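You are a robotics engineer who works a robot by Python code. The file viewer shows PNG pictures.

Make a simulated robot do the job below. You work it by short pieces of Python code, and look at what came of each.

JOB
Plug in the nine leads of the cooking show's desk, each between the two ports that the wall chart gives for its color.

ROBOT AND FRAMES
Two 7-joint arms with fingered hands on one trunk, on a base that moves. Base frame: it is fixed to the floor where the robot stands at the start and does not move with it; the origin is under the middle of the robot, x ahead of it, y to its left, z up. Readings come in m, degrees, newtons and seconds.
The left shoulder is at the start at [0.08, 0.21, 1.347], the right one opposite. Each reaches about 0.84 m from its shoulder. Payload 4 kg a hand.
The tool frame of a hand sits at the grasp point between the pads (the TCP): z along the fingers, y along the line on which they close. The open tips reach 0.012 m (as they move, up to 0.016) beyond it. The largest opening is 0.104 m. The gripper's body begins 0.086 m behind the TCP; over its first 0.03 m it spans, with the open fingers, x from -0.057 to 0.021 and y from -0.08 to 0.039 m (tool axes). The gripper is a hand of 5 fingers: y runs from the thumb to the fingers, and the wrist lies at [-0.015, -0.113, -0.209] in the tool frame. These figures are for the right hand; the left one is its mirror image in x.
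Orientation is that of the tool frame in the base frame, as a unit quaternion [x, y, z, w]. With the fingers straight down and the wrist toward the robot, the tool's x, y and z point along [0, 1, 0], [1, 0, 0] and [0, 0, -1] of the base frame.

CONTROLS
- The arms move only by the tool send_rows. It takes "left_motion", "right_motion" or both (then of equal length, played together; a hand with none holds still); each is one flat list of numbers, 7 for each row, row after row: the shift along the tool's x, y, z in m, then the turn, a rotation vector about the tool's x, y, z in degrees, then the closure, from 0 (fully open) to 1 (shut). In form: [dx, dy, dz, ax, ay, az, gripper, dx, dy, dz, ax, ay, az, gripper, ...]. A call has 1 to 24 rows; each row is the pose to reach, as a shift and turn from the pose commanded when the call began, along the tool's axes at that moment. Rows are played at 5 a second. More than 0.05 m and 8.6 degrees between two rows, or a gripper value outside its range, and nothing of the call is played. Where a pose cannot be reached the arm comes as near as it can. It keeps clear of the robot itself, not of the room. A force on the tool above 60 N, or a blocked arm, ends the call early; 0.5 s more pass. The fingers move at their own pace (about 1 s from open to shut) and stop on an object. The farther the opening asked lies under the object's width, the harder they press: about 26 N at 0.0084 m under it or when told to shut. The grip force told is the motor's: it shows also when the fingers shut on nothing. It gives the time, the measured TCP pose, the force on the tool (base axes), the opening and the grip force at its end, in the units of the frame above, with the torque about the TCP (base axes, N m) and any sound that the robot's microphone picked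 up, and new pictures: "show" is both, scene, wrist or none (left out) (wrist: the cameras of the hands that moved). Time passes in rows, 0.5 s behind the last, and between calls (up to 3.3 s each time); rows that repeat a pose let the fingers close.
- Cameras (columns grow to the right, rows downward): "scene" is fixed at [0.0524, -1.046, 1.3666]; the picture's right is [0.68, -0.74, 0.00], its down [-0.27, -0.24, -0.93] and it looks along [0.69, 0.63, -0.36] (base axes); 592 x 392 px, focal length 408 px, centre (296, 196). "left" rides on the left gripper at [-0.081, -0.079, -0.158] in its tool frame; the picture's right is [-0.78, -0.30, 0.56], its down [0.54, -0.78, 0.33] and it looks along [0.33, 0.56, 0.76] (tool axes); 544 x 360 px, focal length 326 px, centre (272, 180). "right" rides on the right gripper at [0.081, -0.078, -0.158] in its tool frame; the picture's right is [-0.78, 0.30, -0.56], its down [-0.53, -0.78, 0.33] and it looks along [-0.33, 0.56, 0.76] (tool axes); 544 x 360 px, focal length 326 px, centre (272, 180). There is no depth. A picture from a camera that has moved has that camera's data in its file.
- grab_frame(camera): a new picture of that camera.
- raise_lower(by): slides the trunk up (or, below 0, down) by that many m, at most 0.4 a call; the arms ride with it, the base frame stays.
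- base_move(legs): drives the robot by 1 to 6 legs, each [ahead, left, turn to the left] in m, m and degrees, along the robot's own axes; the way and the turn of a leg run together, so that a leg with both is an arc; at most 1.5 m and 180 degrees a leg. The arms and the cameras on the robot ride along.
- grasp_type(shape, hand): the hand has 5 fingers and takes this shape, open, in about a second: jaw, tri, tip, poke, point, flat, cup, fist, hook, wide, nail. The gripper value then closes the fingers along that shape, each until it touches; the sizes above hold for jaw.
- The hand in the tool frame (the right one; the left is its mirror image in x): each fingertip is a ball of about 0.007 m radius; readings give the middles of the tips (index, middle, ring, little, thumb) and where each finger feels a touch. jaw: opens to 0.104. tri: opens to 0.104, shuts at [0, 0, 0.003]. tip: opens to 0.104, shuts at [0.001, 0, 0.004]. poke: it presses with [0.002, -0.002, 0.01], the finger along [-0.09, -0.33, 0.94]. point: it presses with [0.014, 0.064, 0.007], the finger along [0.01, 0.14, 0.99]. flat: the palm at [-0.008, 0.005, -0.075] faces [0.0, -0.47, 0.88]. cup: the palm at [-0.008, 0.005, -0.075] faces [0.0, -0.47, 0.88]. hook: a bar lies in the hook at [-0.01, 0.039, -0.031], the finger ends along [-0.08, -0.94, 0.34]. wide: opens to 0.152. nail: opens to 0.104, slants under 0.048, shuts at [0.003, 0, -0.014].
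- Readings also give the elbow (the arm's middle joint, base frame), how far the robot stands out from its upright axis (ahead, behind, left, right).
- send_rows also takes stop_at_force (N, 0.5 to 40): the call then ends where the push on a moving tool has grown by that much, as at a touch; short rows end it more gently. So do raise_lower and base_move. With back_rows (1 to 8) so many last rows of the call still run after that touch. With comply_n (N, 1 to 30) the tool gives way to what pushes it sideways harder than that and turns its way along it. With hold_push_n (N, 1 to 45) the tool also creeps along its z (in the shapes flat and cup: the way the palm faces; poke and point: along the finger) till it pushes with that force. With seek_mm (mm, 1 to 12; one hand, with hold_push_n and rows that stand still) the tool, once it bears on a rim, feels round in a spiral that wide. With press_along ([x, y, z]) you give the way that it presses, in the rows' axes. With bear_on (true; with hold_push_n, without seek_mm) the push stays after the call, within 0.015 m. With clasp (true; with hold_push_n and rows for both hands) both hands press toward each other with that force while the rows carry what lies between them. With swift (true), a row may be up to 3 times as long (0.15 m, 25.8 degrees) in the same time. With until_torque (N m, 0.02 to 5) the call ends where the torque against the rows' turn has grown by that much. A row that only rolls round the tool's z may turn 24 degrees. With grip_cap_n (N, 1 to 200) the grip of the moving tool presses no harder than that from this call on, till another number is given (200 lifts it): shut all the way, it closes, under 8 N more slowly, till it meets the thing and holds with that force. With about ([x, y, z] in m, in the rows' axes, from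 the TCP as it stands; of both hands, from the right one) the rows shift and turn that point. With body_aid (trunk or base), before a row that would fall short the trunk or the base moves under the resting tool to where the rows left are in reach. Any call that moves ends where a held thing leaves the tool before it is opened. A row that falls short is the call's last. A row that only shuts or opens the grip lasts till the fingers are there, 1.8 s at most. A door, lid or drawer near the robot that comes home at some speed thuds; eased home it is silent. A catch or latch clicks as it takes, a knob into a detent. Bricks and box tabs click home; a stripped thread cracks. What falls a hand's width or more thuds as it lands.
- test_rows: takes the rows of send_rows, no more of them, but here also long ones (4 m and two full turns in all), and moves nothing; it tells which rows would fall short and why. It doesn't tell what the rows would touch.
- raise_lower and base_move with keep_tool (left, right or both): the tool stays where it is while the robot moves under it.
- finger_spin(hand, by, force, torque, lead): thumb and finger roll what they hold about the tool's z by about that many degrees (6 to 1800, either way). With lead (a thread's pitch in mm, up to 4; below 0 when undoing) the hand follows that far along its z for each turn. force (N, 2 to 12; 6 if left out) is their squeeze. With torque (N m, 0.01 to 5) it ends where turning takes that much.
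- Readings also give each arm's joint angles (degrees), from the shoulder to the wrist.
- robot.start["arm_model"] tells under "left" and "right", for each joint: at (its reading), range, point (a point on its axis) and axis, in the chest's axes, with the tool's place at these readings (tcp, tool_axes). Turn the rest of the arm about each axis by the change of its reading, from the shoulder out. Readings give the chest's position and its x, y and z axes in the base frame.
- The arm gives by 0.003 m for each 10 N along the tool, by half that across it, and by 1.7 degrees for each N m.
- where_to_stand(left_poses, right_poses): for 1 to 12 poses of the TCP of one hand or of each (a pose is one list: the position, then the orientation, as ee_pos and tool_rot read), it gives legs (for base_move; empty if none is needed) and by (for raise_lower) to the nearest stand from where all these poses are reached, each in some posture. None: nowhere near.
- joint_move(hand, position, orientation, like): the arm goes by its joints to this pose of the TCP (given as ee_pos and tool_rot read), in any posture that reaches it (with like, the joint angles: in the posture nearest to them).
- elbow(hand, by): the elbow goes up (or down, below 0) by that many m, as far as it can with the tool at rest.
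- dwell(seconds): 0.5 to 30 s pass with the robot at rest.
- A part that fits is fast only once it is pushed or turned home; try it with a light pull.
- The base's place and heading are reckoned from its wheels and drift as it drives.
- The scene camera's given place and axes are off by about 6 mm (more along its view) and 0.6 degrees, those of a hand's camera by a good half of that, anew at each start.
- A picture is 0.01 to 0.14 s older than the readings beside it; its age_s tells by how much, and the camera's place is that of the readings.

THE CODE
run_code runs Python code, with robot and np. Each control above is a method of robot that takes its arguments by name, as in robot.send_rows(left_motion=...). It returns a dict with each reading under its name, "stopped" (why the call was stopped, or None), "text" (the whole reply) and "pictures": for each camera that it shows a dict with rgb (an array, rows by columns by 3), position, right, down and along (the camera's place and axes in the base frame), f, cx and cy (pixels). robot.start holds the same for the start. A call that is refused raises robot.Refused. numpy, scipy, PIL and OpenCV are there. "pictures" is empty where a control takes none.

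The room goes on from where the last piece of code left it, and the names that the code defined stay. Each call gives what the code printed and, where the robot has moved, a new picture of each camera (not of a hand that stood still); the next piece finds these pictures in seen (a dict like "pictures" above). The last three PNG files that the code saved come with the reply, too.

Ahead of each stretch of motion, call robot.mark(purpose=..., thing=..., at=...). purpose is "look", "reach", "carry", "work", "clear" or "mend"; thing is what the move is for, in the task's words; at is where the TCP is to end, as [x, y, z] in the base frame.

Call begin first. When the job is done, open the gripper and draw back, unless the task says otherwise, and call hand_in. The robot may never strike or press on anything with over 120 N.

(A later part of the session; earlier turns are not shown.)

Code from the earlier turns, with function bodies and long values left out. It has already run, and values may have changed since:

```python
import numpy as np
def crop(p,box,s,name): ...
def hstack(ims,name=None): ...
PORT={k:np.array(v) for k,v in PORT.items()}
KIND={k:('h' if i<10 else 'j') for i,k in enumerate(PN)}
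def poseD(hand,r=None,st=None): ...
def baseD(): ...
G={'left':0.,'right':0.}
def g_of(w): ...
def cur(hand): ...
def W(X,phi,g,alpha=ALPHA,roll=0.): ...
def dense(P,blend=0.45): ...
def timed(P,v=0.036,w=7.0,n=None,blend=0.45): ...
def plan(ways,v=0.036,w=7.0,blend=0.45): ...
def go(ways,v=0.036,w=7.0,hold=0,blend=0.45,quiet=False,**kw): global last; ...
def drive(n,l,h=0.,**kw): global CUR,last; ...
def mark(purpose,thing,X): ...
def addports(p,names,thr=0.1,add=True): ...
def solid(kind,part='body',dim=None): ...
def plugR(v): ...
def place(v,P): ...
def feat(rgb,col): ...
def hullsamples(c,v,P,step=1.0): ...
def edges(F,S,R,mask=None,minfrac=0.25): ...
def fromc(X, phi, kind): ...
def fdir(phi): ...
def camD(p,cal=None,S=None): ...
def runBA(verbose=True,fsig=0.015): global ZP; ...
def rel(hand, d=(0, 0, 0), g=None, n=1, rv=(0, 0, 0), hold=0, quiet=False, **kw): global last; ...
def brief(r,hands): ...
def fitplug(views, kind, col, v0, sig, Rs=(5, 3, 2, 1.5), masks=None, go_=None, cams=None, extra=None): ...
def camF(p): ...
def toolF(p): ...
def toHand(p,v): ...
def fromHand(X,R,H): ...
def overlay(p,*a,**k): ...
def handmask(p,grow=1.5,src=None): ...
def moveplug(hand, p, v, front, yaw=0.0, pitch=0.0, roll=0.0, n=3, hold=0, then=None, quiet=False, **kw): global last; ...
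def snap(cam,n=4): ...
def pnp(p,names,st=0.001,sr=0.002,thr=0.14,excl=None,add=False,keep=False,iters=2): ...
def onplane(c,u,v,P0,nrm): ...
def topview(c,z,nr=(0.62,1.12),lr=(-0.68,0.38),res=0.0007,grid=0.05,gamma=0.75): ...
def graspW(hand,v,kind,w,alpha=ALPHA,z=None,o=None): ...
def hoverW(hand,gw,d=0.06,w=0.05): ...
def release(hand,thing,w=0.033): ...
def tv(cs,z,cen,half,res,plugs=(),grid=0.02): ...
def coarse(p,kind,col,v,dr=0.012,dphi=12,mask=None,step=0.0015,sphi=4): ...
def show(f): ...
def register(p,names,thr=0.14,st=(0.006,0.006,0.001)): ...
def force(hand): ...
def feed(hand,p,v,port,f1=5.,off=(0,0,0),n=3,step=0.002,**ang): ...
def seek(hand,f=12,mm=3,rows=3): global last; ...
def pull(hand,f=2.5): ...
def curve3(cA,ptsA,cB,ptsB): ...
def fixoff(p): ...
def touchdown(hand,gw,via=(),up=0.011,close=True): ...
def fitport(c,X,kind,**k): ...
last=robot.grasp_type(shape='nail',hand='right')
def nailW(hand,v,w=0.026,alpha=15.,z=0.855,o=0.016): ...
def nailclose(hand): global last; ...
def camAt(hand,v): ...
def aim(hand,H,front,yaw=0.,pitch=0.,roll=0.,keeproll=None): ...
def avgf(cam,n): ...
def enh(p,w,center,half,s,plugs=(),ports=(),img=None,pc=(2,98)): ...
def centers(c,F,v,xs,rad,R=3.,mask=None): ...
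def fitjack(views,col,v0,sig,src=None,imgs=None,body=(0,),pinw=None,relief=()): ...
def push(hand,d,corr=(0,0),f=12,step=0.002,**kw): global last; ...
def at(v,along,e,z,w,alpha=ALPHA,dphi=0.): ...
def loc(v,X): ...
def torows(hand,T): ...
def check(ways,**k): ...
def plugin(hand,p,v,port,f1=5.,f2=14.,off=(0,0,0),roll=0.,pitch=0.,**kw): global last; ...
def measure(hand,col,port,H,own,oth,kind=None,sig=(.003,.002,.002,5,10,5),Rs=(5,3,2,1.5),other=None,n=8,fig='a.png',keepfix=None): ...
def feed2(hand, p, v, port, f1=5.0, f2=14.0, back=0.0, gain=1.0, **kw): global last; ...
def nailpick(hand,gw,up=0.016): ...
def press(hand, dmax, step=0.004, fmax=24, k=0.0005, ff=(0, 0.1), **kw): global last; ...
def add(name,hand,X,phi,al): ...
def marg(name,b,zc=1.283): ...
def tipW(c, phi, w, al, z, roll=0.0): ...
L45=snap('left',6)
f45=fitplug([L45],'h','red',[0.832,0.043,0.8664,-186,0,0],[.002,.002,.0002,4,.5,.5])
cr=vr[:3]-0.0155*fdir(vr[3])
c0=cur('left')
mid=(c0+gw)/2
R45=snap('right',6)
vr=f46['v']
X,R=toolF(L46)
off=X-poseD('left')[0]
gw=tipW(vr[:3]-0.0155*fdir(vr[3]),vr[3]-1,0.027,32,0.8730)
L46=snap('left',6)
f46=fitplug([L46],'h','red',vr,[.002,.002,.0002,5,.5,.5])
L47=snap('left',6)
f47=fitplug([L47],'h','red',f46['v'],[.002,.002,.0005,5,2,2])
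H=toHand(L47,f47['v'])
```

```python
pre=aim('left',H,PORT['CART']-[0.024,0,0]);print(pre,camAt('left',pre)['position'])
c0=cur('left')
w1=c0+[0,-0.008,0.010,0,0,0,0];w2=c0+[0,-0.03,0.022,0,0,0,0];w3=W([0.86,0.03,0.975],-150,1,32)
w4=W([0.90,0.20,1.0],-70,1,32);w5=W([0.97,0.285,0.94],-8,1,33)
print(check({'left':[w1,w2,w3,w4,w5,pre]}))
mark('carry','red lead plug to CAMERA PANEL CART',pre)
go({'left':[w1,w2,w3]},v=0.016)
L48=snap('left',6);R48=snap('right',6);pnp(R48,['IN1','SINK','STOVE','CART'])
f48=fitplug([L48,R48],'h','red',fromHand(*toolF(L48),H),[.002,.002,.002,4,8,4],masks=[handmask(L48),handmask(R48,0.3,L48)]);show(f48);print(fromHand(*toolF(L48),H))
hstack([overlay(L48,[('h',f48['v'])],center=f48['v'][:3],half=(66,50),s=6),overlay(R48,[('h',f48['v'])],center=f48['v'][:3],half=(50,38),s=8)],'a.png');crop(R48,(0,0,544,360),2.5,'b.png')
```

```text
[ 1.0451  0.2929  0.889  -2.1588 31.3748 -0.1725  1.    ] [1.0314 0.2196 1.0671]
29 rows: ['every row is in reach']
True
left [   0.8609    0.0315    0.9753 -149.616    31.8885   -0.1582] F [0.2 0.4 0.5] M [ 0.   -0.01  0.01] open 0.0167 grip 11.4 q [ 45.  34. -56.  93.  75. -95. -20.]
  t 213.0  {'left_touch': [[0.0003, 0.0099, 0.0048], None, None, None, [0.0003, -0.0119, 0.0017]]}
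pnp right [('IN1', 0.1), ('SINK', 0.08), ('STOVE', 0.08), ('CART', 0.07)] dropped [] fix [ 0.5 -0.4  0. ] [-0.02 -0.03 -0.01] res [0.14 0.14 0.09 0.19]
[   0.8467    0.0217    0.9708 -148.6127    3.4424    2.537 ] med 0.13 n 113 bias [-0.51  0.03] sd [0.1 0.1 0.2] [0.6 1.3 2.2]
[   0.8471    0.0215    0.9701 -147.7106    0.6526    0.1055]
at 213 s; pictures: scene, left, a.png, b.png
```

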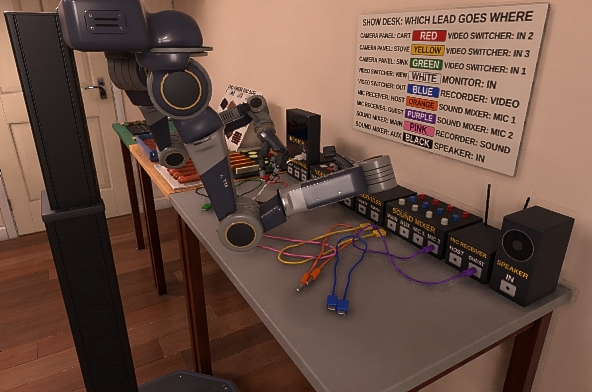

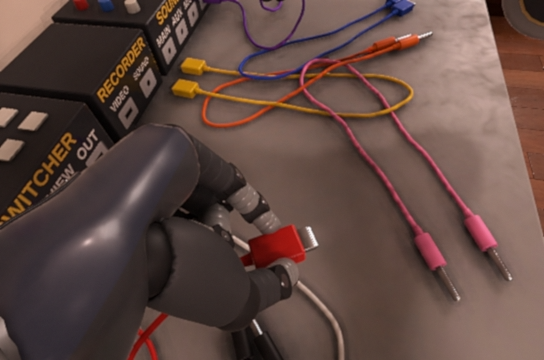

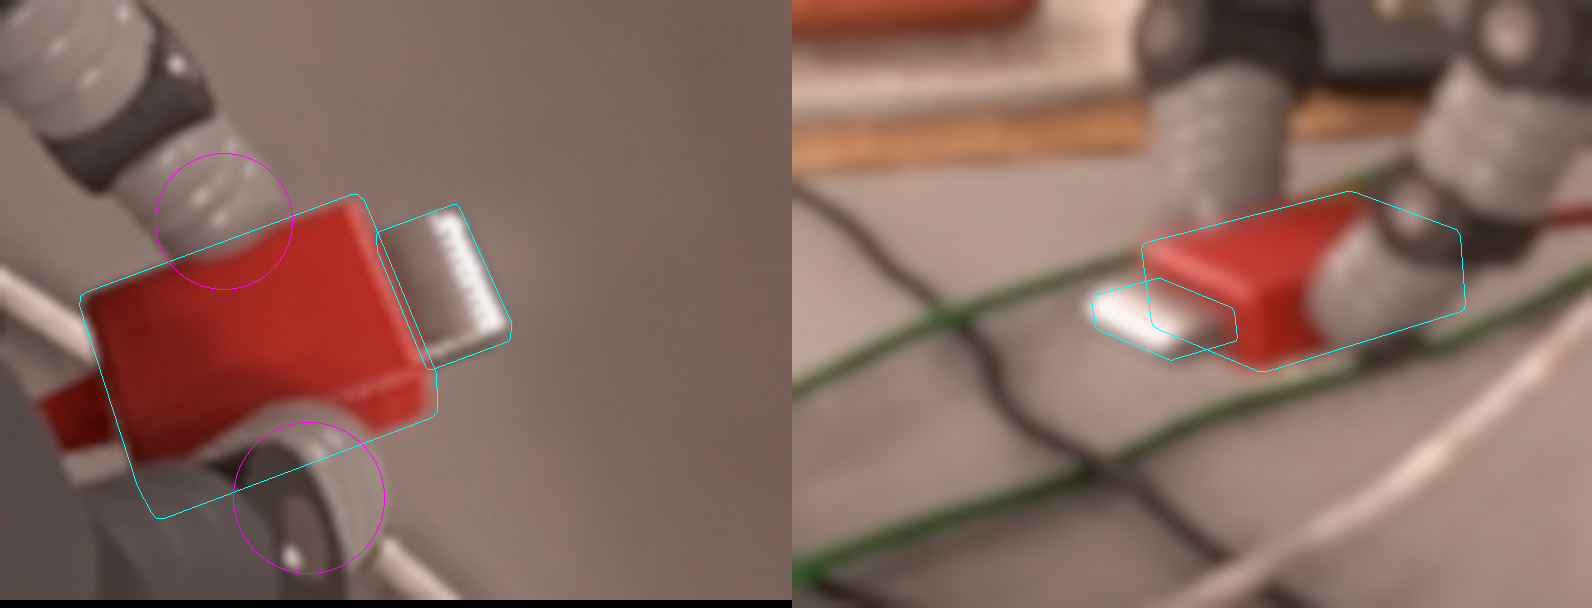

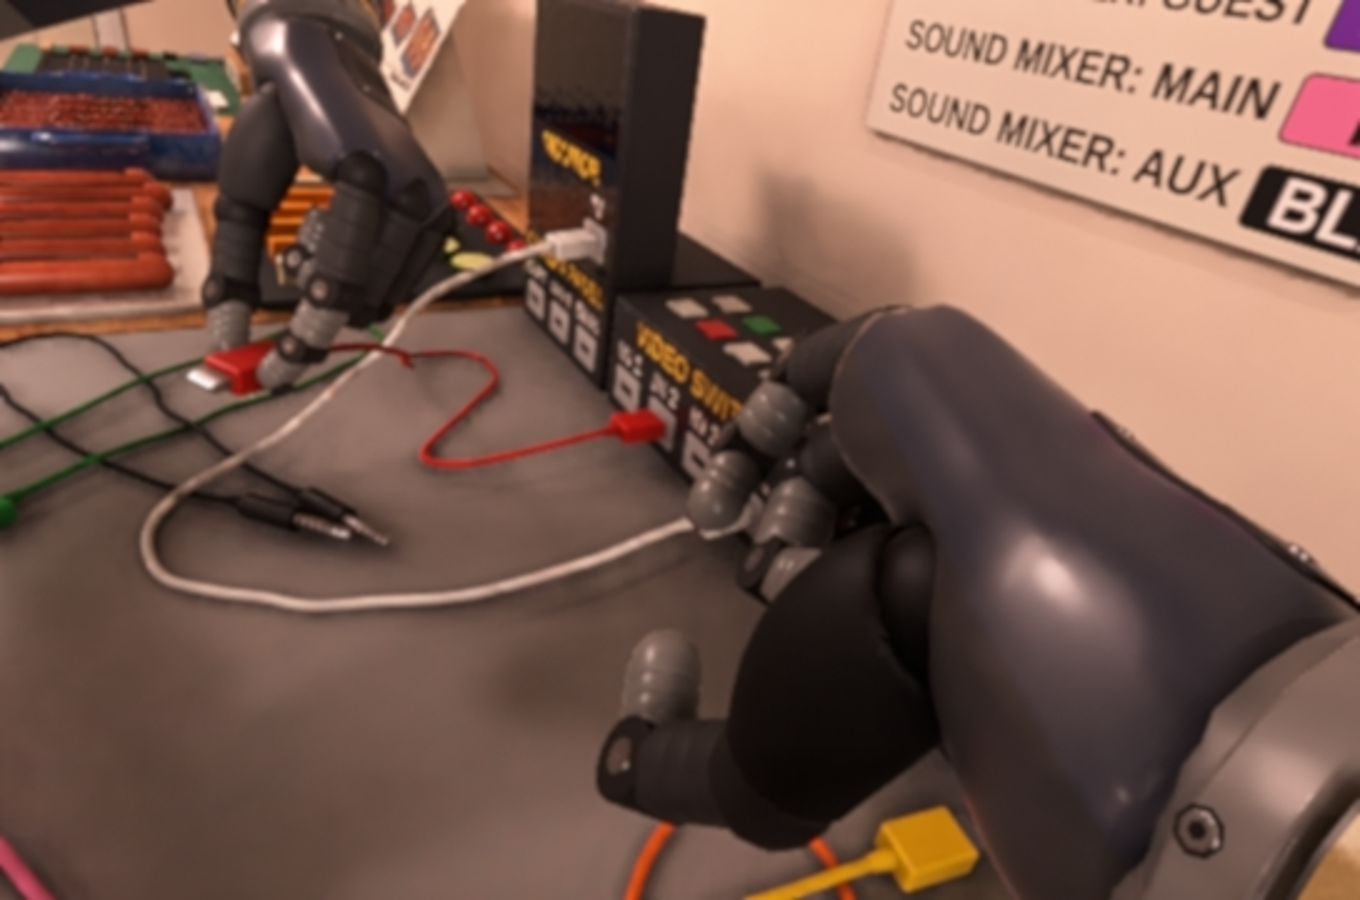

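```python
H=toHand(L48,f48['v'])
pre=aim('left',H,PORT['CART']-[0.024,0,0],pitch=3,roll=1.0);print(pre)
go({'left':[w4,w5,pre]},hold=1)
A,B,f=measure('left','red','CART',H,['CART','STOVE','SINK'],['IN1','SINK','STOVE','CART'])
```

```text
[ 1.0448  0.2932  0.8883 -1.338  31.6154 -1.5868  1.    ]
left [ 1.045   0.2929  0.8877 -1.1823 31.388  -1.5166] F [-0.6 -0.6 -0.5] M [-0.    0.04  0.  ] open 0.0173 grip 11.8 q [ 42.  27. -56.  81. -20. -78. 115.]
  t 220.0  {'left_touch': [[-0.0009, 0.011, 0.0042], None, None, None, [-0.0011, -0.01, 0.0024]]}
pnp left [] dropped [('CART', 0.2), ('STOVE', 0.28), ('SINK', None)] fix [0. 0. 0.] [0. 0. 0.] res []
pnp right [('IN1', 0.11), ('SINK', 0.13), ('STOVE', 0.12)] dropped [('CART', 0.19)] fix [ 0.4 -0.5 -0.1] [-0.03 -0.02 -0.03] res [0.15 0.25 0.24]
[ 1.0617  0.2937  0.8804  0.3558 -2.2645 -2.1439] med 0.06 n 98 bias [-0.66  0.05] sd [0.1 0.4 1. ] [0.6 1.5 3. ]
pred [1.0621 0.293  0.8824 0.089  2.907  1.0986]  tip-port mm [-14.3   0.7  -4.1]
at 221 s; pictures: scene, left, a.png
```

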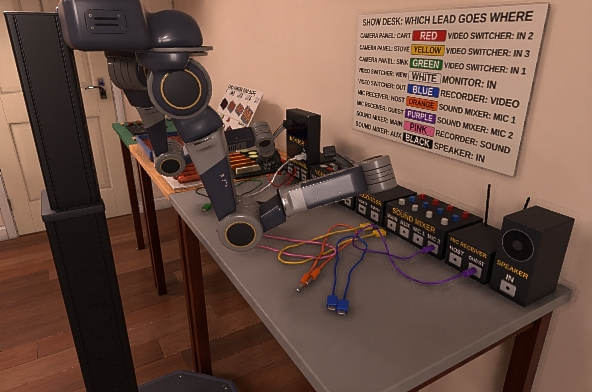

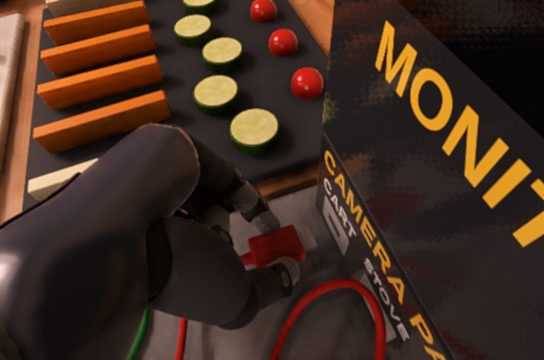

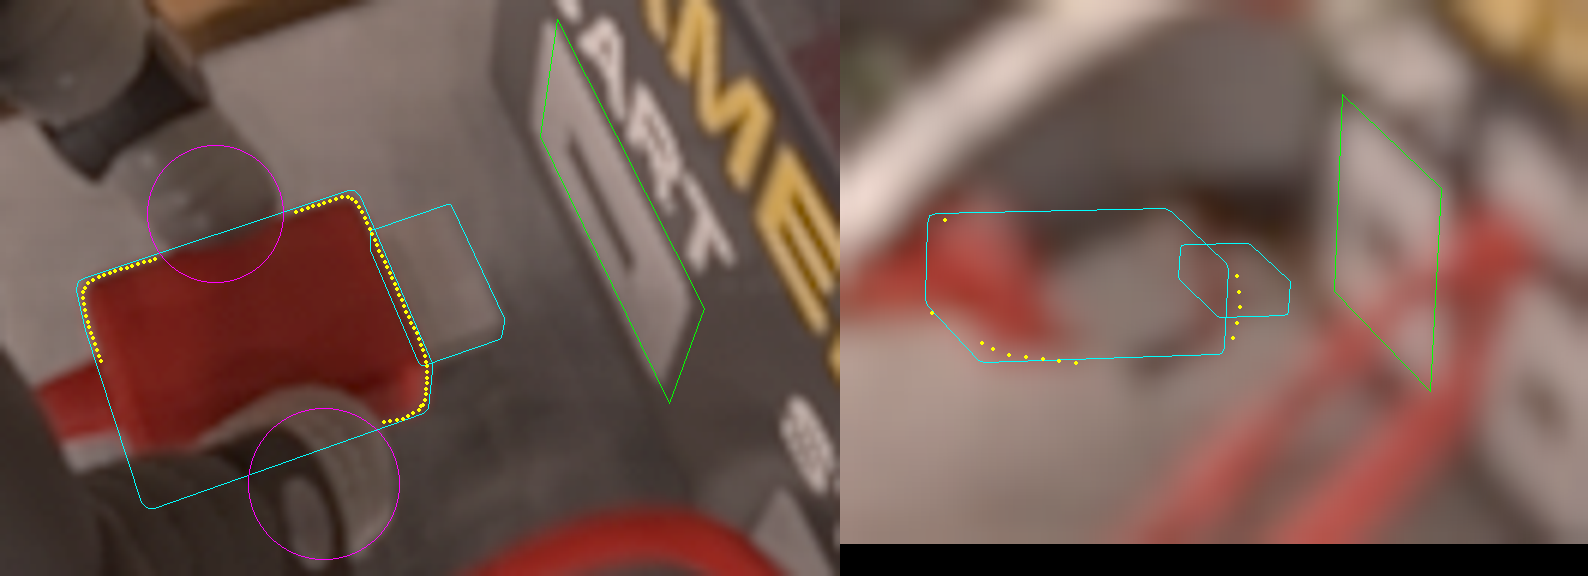

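```python
pnp(A,['CART'],thr=0.3,st=0.001,sr=0.001)
v=fromHand(*toolF(A),H)
f=fitplug([A,B],'h','red',v,(.002,.001,.001,4,8,3),masks=[handmask(A),handmask(B,1.0,A)]);show(f);print(np.round(v,4),np.round((place(f['v'],np.array([.009,0,0]))-PORT['CART'])*1e3,1))
fa=fitplug([A],'h','red',v,(.002,.0005,.0005,4,8,3));show(fa);print(np.round((place(fa['v'],np.array([.009,0,0]))-PORT['CART'])*1e3,1))
cen=f['v'][:3]
hstack([overlay(A,[('h',f['v'])],center=cen,half=(70,48),s=6,pts=f['pts'][0],ports=['CART'],gamma=0.6),overlay(B,[('h',f['v'])],center=cen,half=(40,30),s=10,pts=f['pts'][1],ports=['CART'],gamma=0.55)],'a.png');crop(B,(100,0,340,200),5,'b.png')
```

```text
pnp left [('CART', 0.2)] dropped [] fix [ 0.4 -1.8 -0.2] [-0.01 -0.   -0.  ] res [0.02]
[ 1.0621  0.2916  0.8809  0.2842 -2.0773 -0.6256] med 0.08 n 92 bias [-0.71 -0.11] sd [0.1 0.3 0.8] [0.6 1.5 2.3]
[1.0626 0.2911 0.8821 0.0853 2.9104 1.0884] [-13.9  -1.4  -3.6]
[ 1.0621  0.2915  0.8809  0.1651 -1.589  -0.0662] med 0.1 n 80 bias [-0.64] sd [0.1 0.2 0.5] [0.6 1.6 2.4]
[-13.9  -1.5  -3.5]
at 221 s; pictures: a.png, b.png
```

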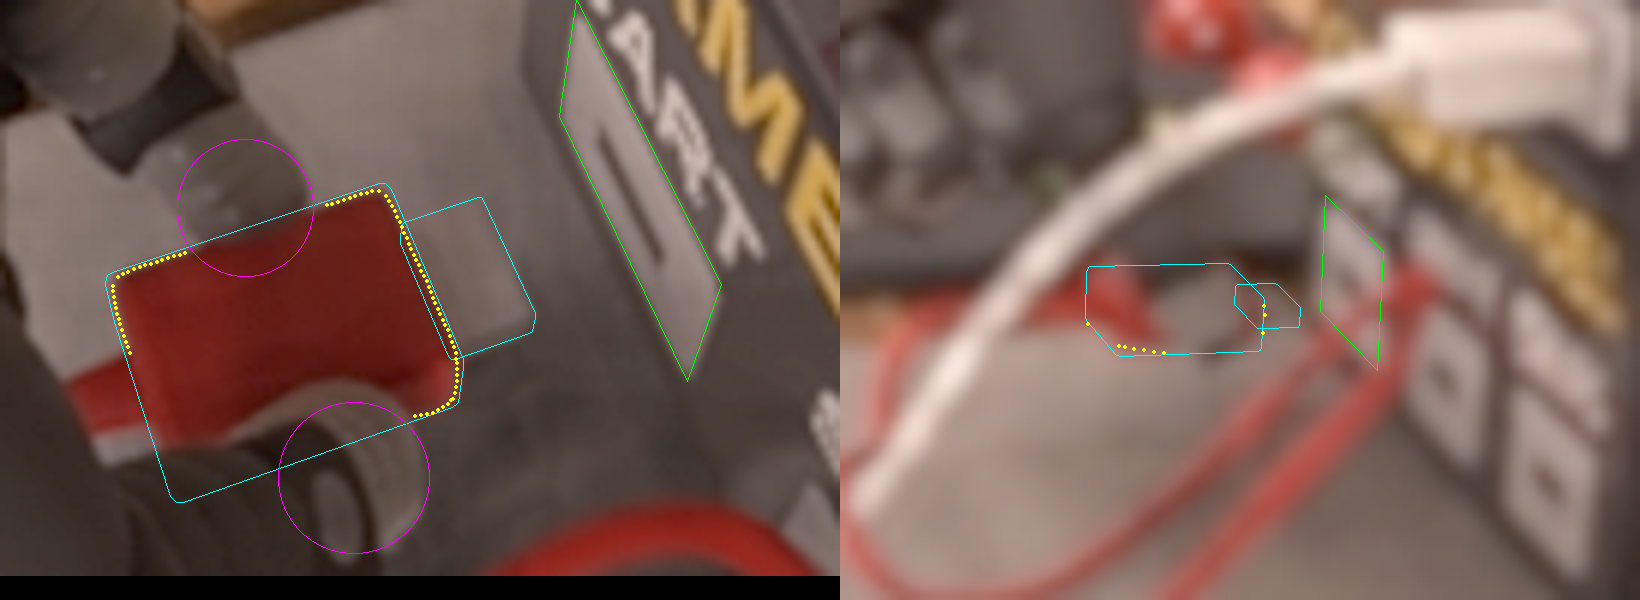

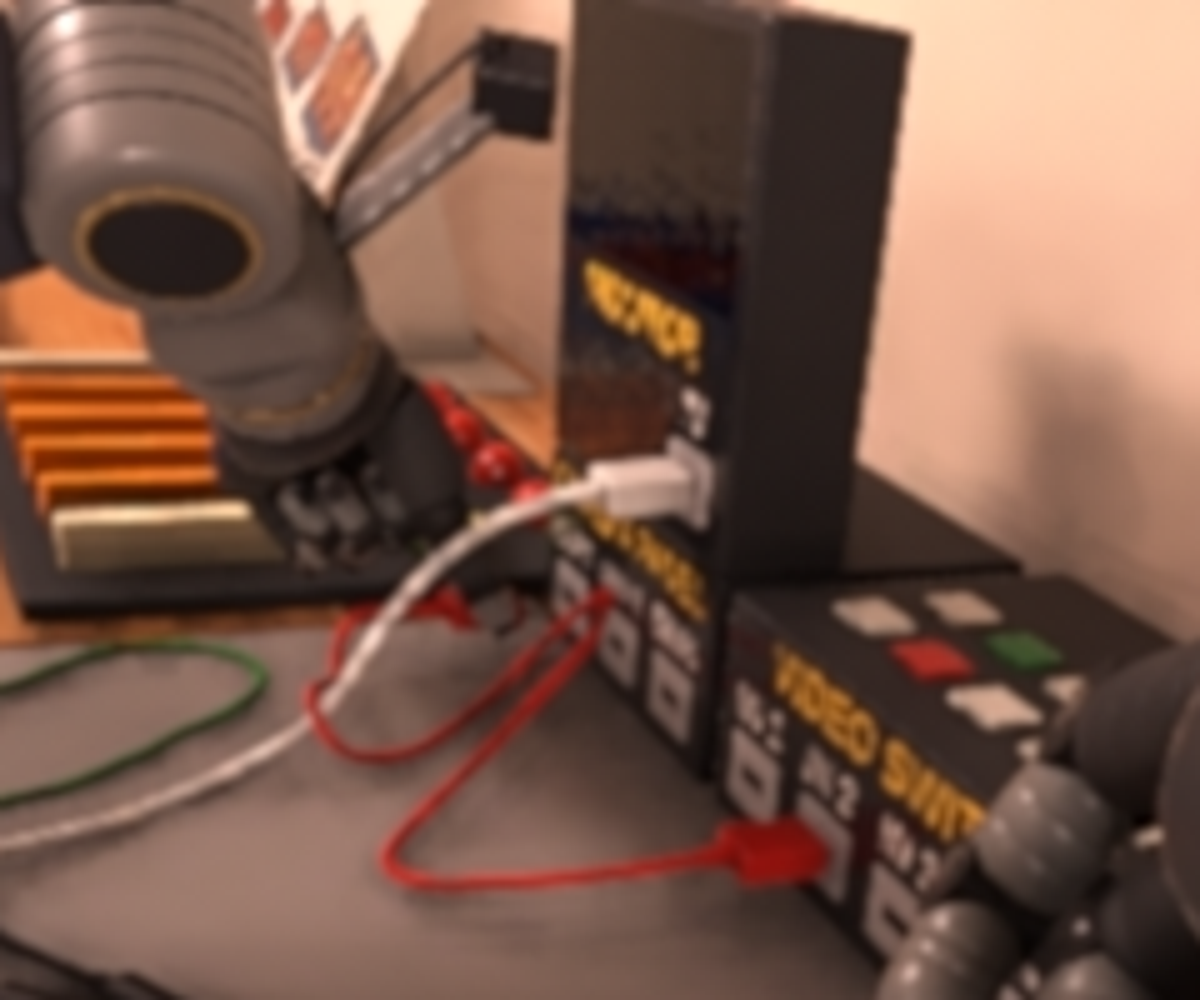

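```python
mark('work','red lead plug into CART',pre+[0.023,0,0,0,0,0,0])
v=f['v'].copy();v[5]=0
H=moveplug('left',A,v,PORT['CART']-[0.0138,0,0.0006],n=3,hold=1)
A=snap('left',8);B=snap('right',8)
pnp(A,['CART'],thr=0.35,st=0.001,sr=0.001);pnp(B,['IN1','SINK','STOVE'],thr=0.16)
v=fromHand(*toolF(A),H)
f=fitplug([A,B],'h','red',v,(.002,.0007,.0007,3,4,2),masks=[handmask(A),handmask(B,1.0,A)]);show(f);print(np.round(v,4),np.round((place(f['v'],np.array([.009,0,0]))-PORT['CART'])*1e3,1))
cen=f['v'][:3]
hstack([overlay(A,[('h',f['v'])],center=cen,half=(70,48),s=6,pts=f['pts'][0],ports=['CART'],gamma=0.6),overlay(B,[('h',f['v'])],center=cen,half=(24,18),s=16,pts=f['pts'][1],ports=['CART'],gamma=0.55)],'a.png')
```

```text
left [ 1.0536  0.2952  0.8896 -1.3746 33.3746 -1.75  ] F [-0.1  1.2  0.1] M [-0.02 -0.03 -0.06] open 0.0178 grip 11.8 q [ 43.  28. -57.  80. -20. -76. 117.]
  t 221.6  {'left_touch': [[-0.0009, 0.0113, 0.0047], None, None, None, [-0.0011, -0.0102, 0.0026]]}
pnp left [] dropped [('CART', 0.43)] fix [0. 0. 0.] [0. 0. 0.] res []
pnp right [('IN1', 0.11), ('SINK', 0.1)] dropped [('STOVE', 0.22)] fix [ 0.4 -0.2 -0. ] [-0.03 -0.02 -0.04] res [0.1  0.09]
[ 1.0692  0.2963  0.8842  0.9913 -0.9524 -0.678 ] med 0.14 n 98 bias [-0.68 -0.08] sd [0.1 0.2 0.6] [0.6 1.5 1.8]
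[ 1.069   0.2961  0.8847  0.287  -0.1689 -0.2032] [-6.8  3.5 -0.2]
at 222 s; pictures: scene, left, a.png
```

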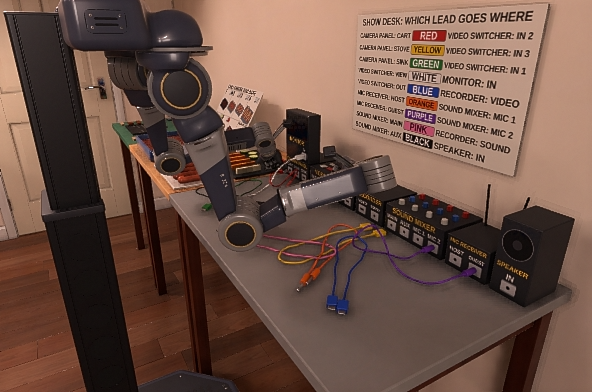

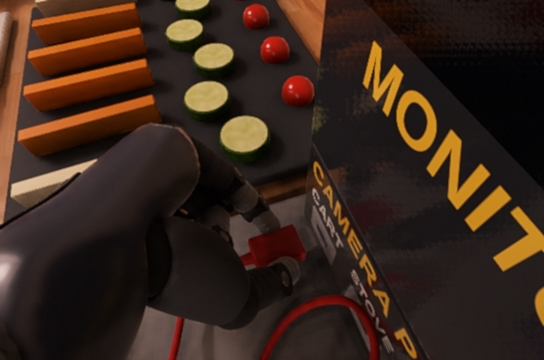

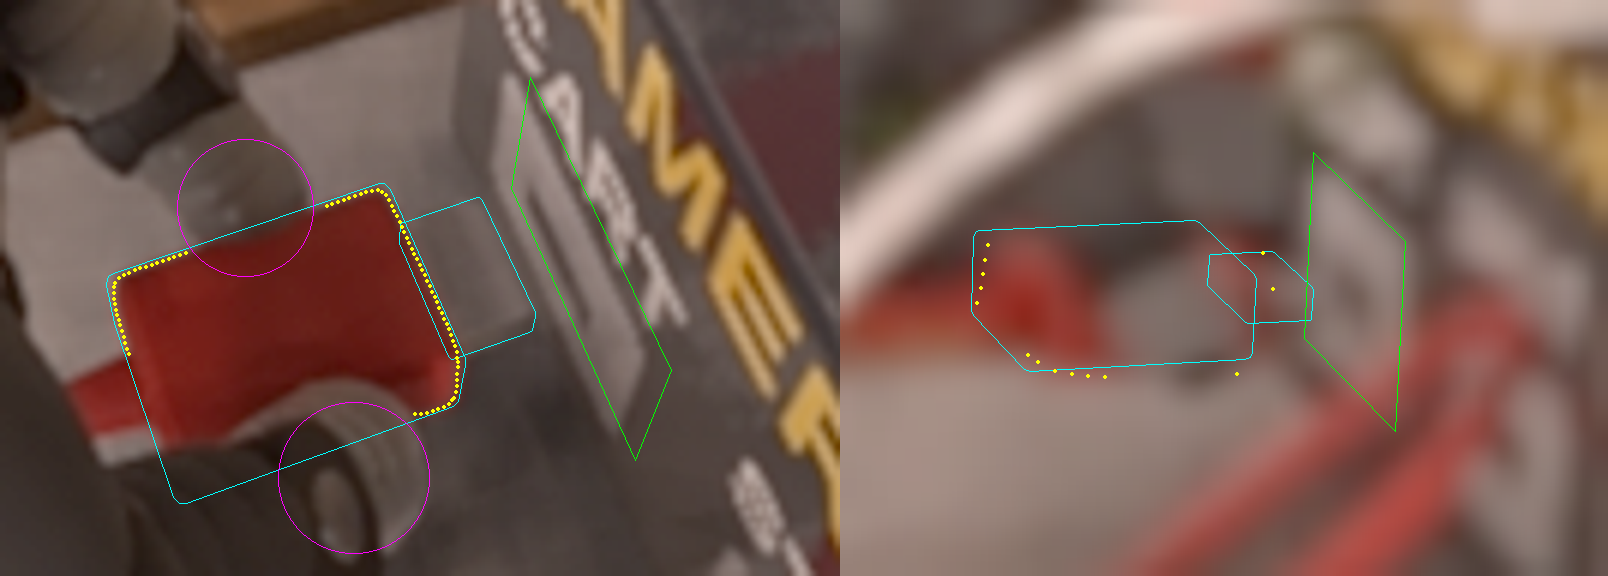

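```python
def pnp1(p,port,rng=0.003,thr=0.3):
    # single-port fix from several first guesses
    best=None
    for dn in (0,rng*0.7,-rng*0.7):
        for dl in (0,-rng,rng):
            p['fix']=(np.array([dn,dl,0.]),np.eye(3));f=fitport(camF(p),PORT[port],KIND[port])
            if f and 20<f['k'][1]<250 and (best is None or f['rms']<best[0]): best=(f['rms'],p['fix'])
    p['fix']=best[1];pnp(p,[port],thr=thr,st=0.001,sr=0.001,keep=True)
pnp1(A,'CART',thr=0.4)
v=fromHand(*toolF(A),H)
f=fitplug([A,B],'h','red',v,(.002,.0007,.0007,3,4,2),masks=[handmask(A),handmask(B,1.0,A)]);show(f);print(np.round(v,4),np.round((place(f['v'],np.array([.009,0,0]))-PORT['CART'])*1e3,1))
cen=f['v'][:3]
hstack([overlay(A,[('h',f['v'])],center=cen,half=(70,48),s=6,pts=f['pts'][0],ports=['CART'],gamma=0.6),overlay(B,[('h',f['v'])],center=cen,half=(24,18),s=16,pts=f['pts'][1],ports=['CART'],gamma=0.55)],'a.png')
```

```text
pnp left [('CART', 0.29)] dropped [] fix [ 1.3 -3.  -0.1] [-0.01 -0.01 -0.01] res [0.03]
[ 1.0705  0.2931  0.8844  0.9421 -0.8458 -1.0134] med 0.12 n 102 bias [-0.73  0.29] sd [0.1 0.2 0.6] [0.6 1.5 1.8]
[ 1.0704  0.293   0.8846  0.2811 -0.1609 -0.2141] [-5.5  0.2  0.1]
at 222 s; pictures: a.png
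```

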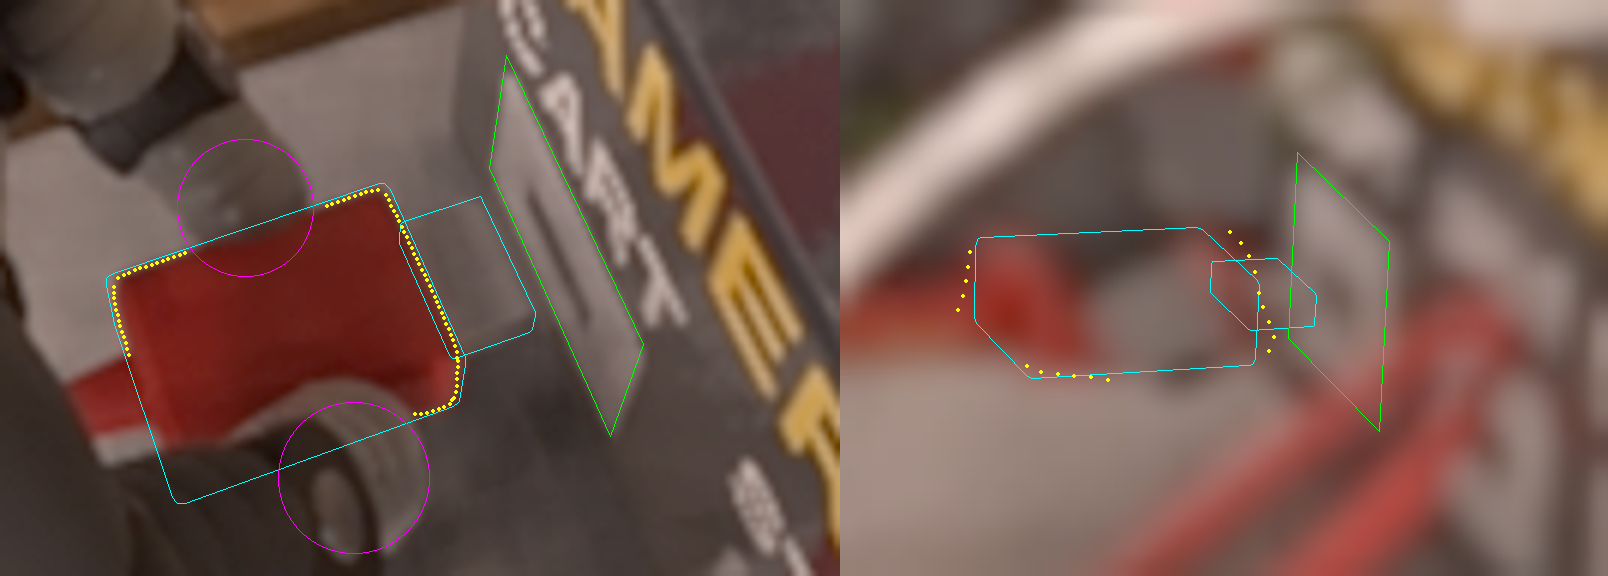

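```python
H,hd=feed2('left',A,f['v'],'CART',f1=5,f2=14)
print(hd)
```

```text
fed [-7.6 -1.5 -0. ] depth 0.1 F [-3.7  0.4  0.5] stopped None
None
at 224 s; pictures: scene, left
```

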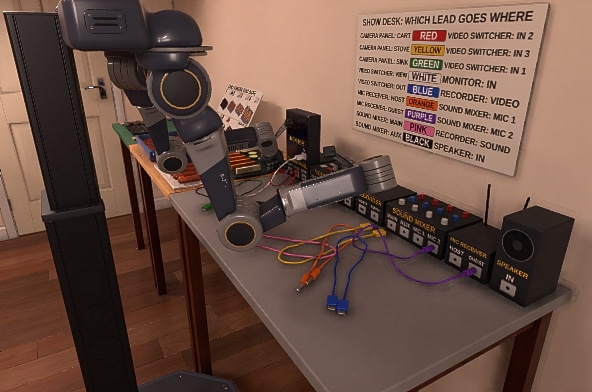

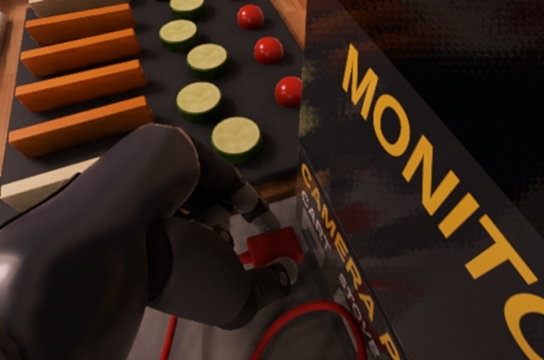

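```python
A0=A
A=snap('left',16);B=snap('right',16);A['fix']=A0['fix'];pnp(B,['IN1','SINK','STOVE'],thr=0.16)
v=fromHand(*toolF(A),H)
f=fitplug([A],'h','red',v,(.002,.0005,.0005,3,4,2),masks=[handmask(A)]);show(f);print(np.round(v,4),np.round((place(f['v'],np.array([.009,0,0]))-PORT['CART'])*1e3,1))
cen=PORT['CART']-[0.004,0,0]
hstack([enh(A,[.3,.5,.2],cen,(30,36),12),enh(A,[.3,.5,.2],cen,(30,36),12,plugs=[('h',f['v'])],ports=['CART'])],'a.png')
hstack([overlay(B,[],center=cen,half=(18,18),s=20,gamma=0.55),overlay(B,[('h',f['v'])],center=cen,half=(18,18),s=20,ports=['CART'],gamma=0.55)],'b.png')
print(toolF(A)[0],toolF(A0)[0])
```

```text
pnp right [('IN1', 0.1), ('SINK', 0.08)] dropped [('STOVE', 0.17)] fix [ 0.5 -0.3 -0. ] [-0.03 -0.02 -0.05] res [0.1  0.07]
[ 1.0759  0.2918  0.8823 -1.1214 -3.708  -1.0669] med 0.1 n 81 bias [-0.77] sd [0.1 0.2 0.5] [0.6 1.6 1.8]
[ 1.0771  0.2922  0.8831  0.9453 -0.9218 -1.0017] [-0.1 -1.4 -2.5]
[1.0612 0.2917 0.8881] [1.0546 0.2926 0.8894]
at 224 s; pictures: a.png, b.png
```

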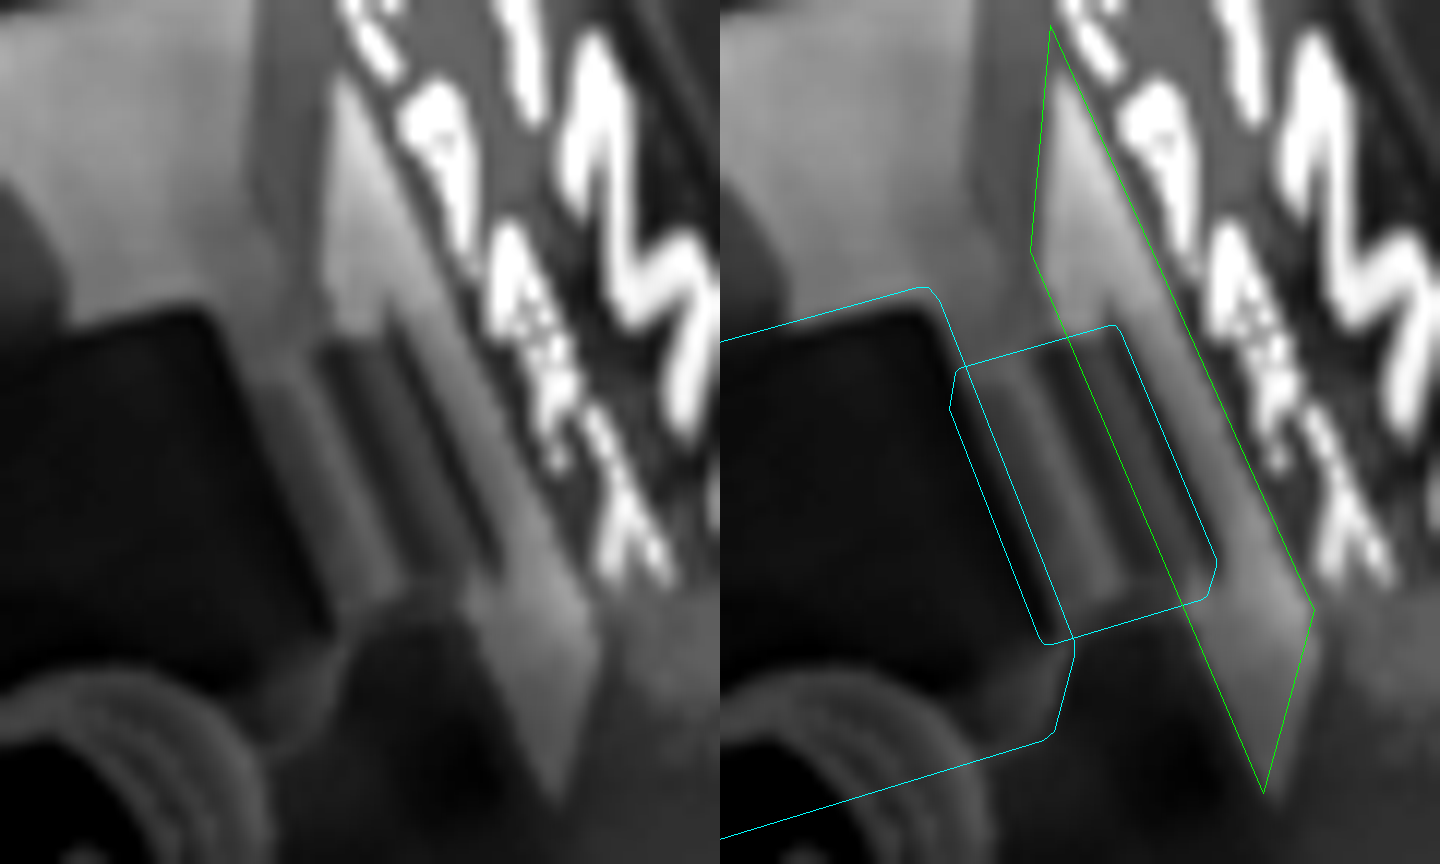

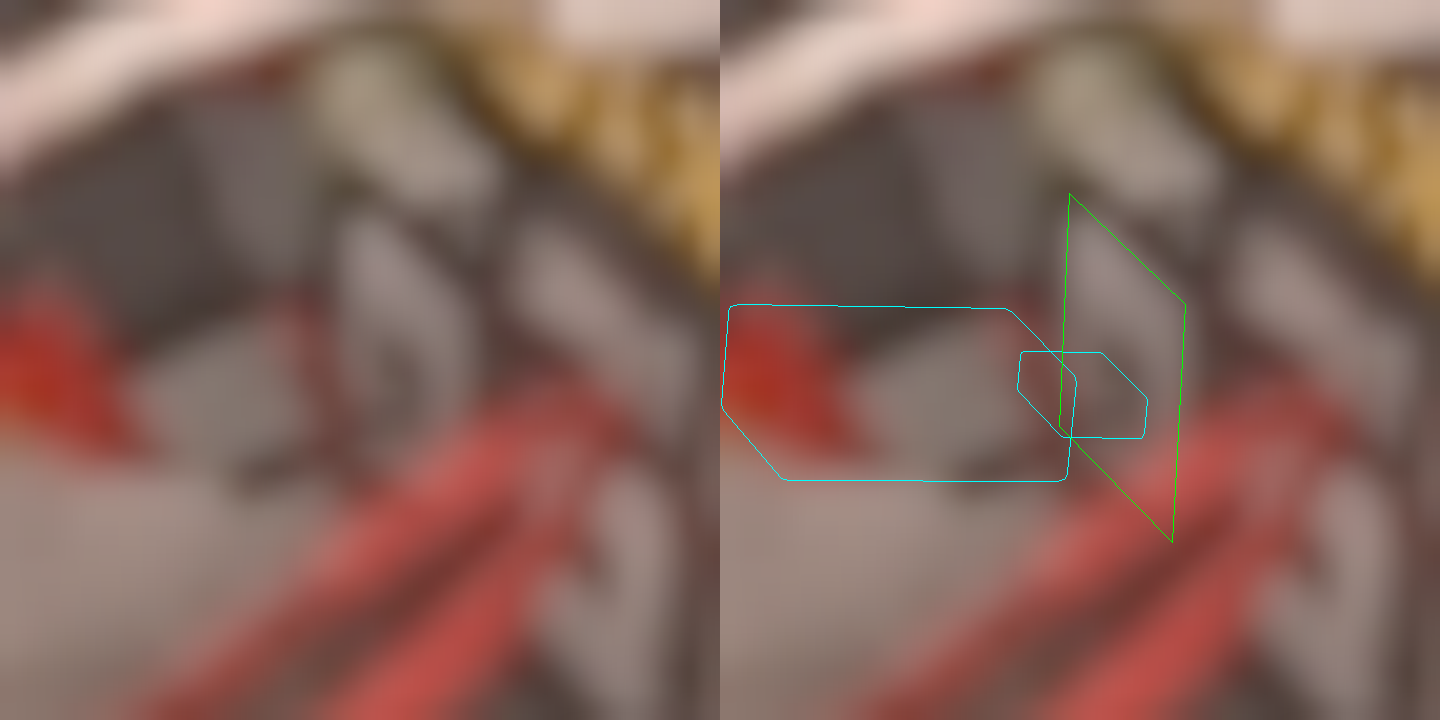

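```python
rel('left',(-0.0045,0.0008,0.0022),n=2,hold=1)
A=snap('left',16);B=snap('right',16);pnp1(A,'CART',thr=0.6);pnp(B,['IN1','SINK','STOVE'],thr=0.16)
v=fromHand(*toolF(A),H)
f=fitplug([A],'h','red',v,(.002,.0005,.0005,3,4,2),masks=[handmask(A)]);show(f);print(np.round(v,4),np.round((place(f['v'],np.array([.009,0,0]))-PORT['CART'])*1e3,1))
hstack([enh(A,[.3,.5,.2],cen,(30,36),12),enh(A,[.3,.5,.2],cen,(30,36),12,plugs=[('h',f['v'])],ports=['CART'])],'a.png')
hstack([overlay(B,[],center=cen,half=(18,18),s=20,gamma=0.55),overlay(B,[('h',f['v'])],center=cen,half=(18,18),s=20,ports=['CART'],gamma=0.55)],'b.png')
```

```text
left [ 1.0579  0.295   0.8909 -1.4462 33.4608 -1.5907] F [-0.7 -0.   0.7] M [0.01 0.01 0.  ] open 0.0158 grip 11.2 q [ 42.  29. -56.  80. -19. -76. 117.]
  t 225.0  {'left_touch': [[-0.0004, 0.0104, 0.0037], None, None, None, [-0.0003, -0.0099, 0.0037]]}
pnp left [] dropped [('CART', 1.15)] fix [0. 0. 0.] [0. 0. 0.] res []
pnp right [('IN1', 0.1), ('SINK', 0.08)] dropped [('STOVE', 0.2)] fix [ 0.4 -0.3 -0. ] [-0.02 -0.02 -0.05] res [0.09 0.06]
[ 1.0737  0.2935  0.8852 -1.08   -2.7469 -1.4947] med 0.1 n 82 bias [-0.77] sd [0.1 0.2 0.5] [0.6 1.5 1.8]
[ 1.0736  0.2938  0.8857  0.9434 -0.8943 -0.9593] [-2.3  0.3  0.6]
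at 225 s; pictures: scene, a.png, b.png
```

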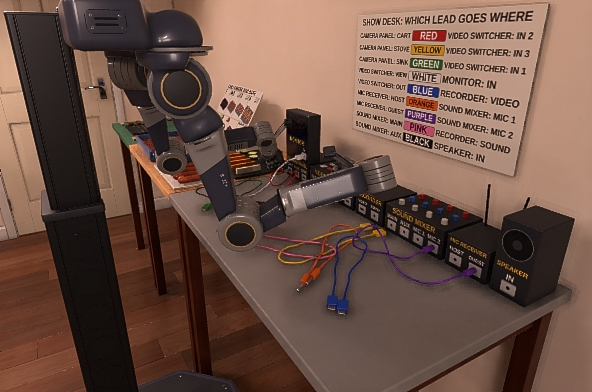

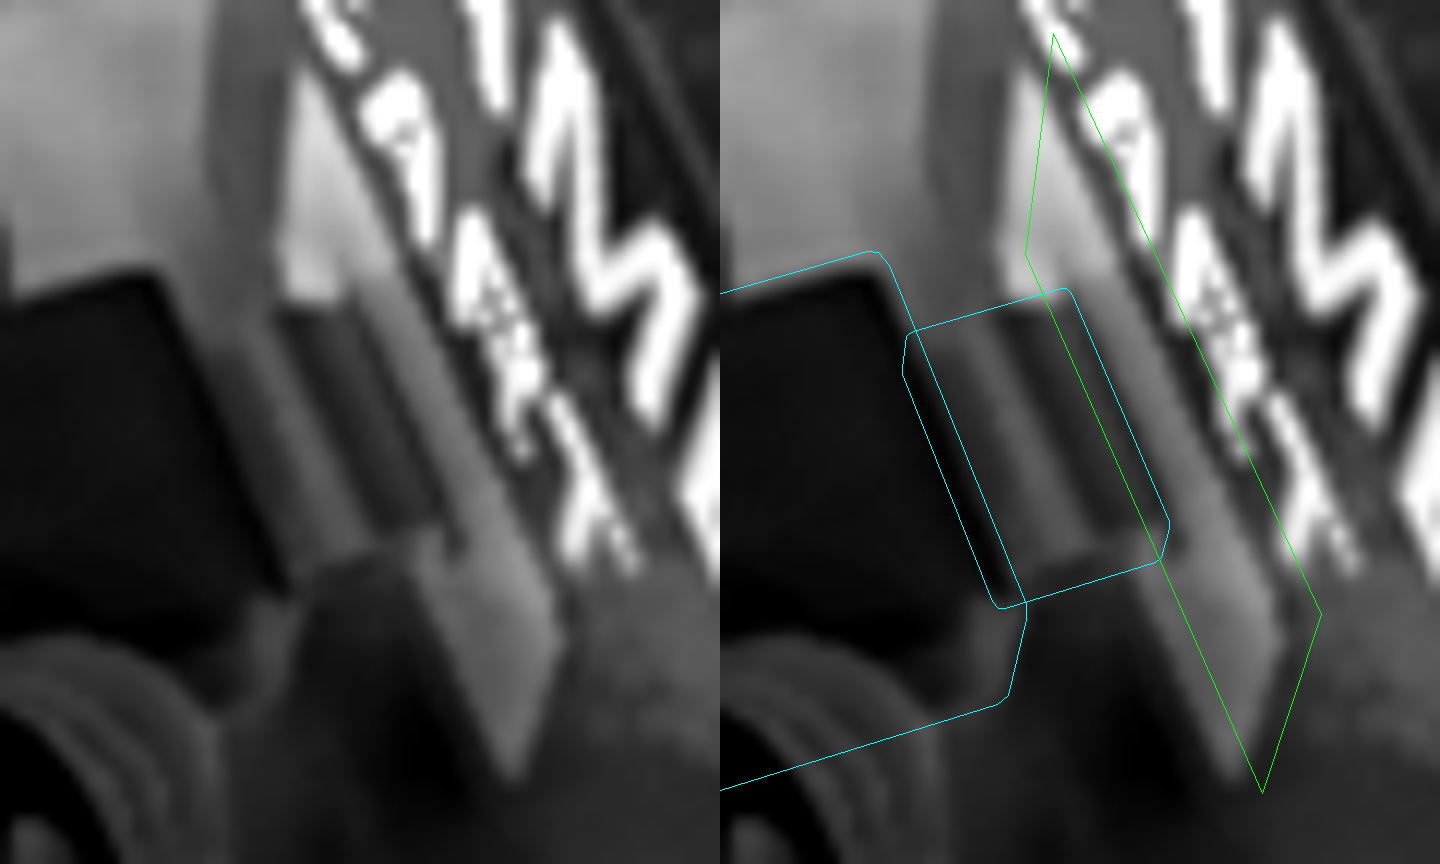

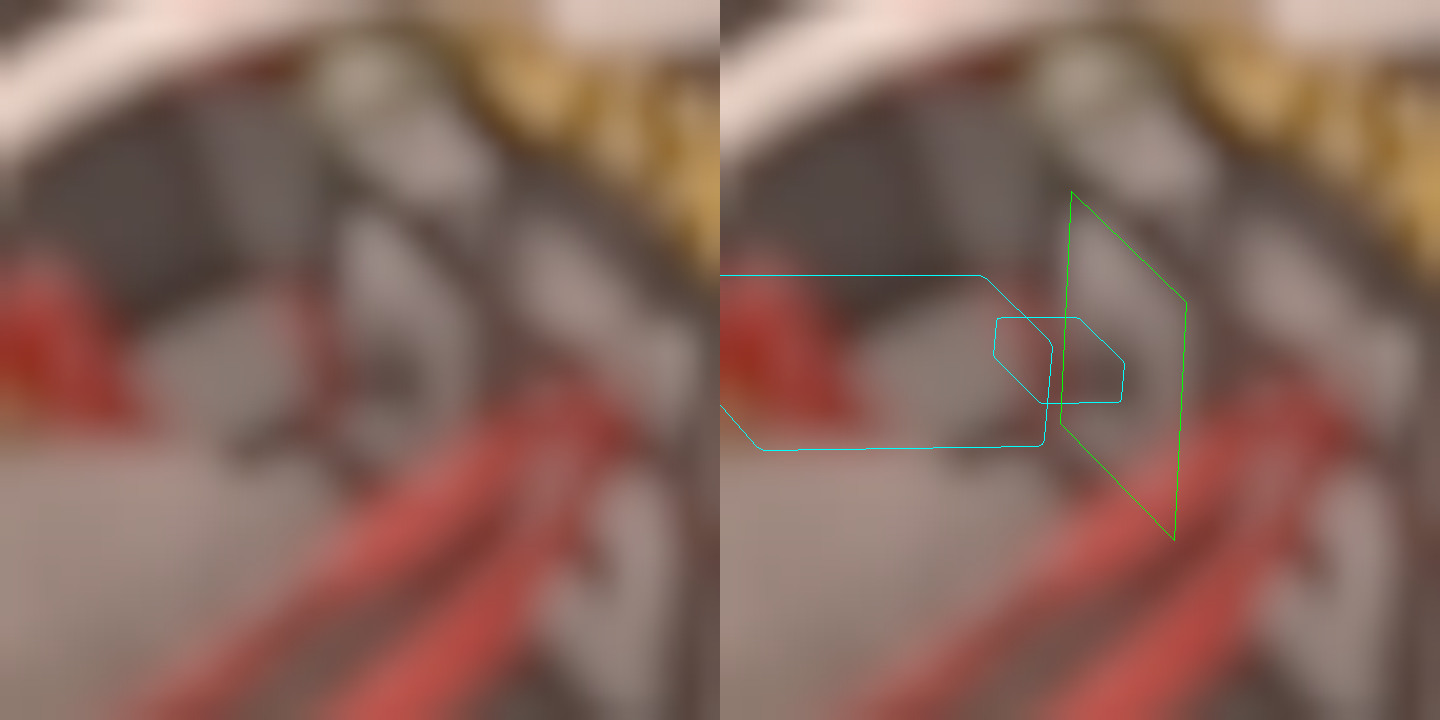

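```python
X0=poseD('left')[0]
hd=push('left',0.012,(0,0.0003),f=5,step=0.002)
d=(poseD('left')[0]-X0)[0];print(d)
if not hd and d>0.0035: hd=press('left',0.016,step=0.0035,fmax=15)
print(hd)
```

```text
left [ 1.0619  0.2944  0.8918 -1.4462 33.4608 -1.5907] F [-1.  -0.3  0.3] M [0.01 0.   0.02] open 0.0155 grip 23.4 q [ 41.  29. -55.  79. -19. -76. 117.]
  t 227.1 stopped in row 7 (left hand): the force on the tool changed by as much as was asked; the commanded pose now lies on the row's line, as far along as the tool got {'left_touch': [[0.0001, 0.0115, 0.0048], None, None, None, [0.0006, -0.0096, 0.0024]]}
   went [ 4.  -0.5  0.9]
0.004038043502561761
  s 4 corr [-0.1  0.5] went [2.3 0.4 1.3] F [-5.8 -0.6  1.2] M [-0.03  0.04 -0.01] 0.016 None None
  s 7 corr [-0.3  1. ] went [4.2 1.2 2.8] F [-10.6   0.7   2.6] M [ 0.01  0.05 -0.04] 0.0153 None None
  s 10 corr [0.3 1.6] went [4.9 0.3 2.5] F [-14.6   0.8   2.2] M [0.01 0.06 0.05] 0.0153 None None
  s 14 corr [0.4 1.5] went [5.5 1.5 3.5] F [-17.   -0.2   0.8] M [-0.02  0.12  0.05] 0.0147 None None
None
at 230 s; pictures: scene, left
```

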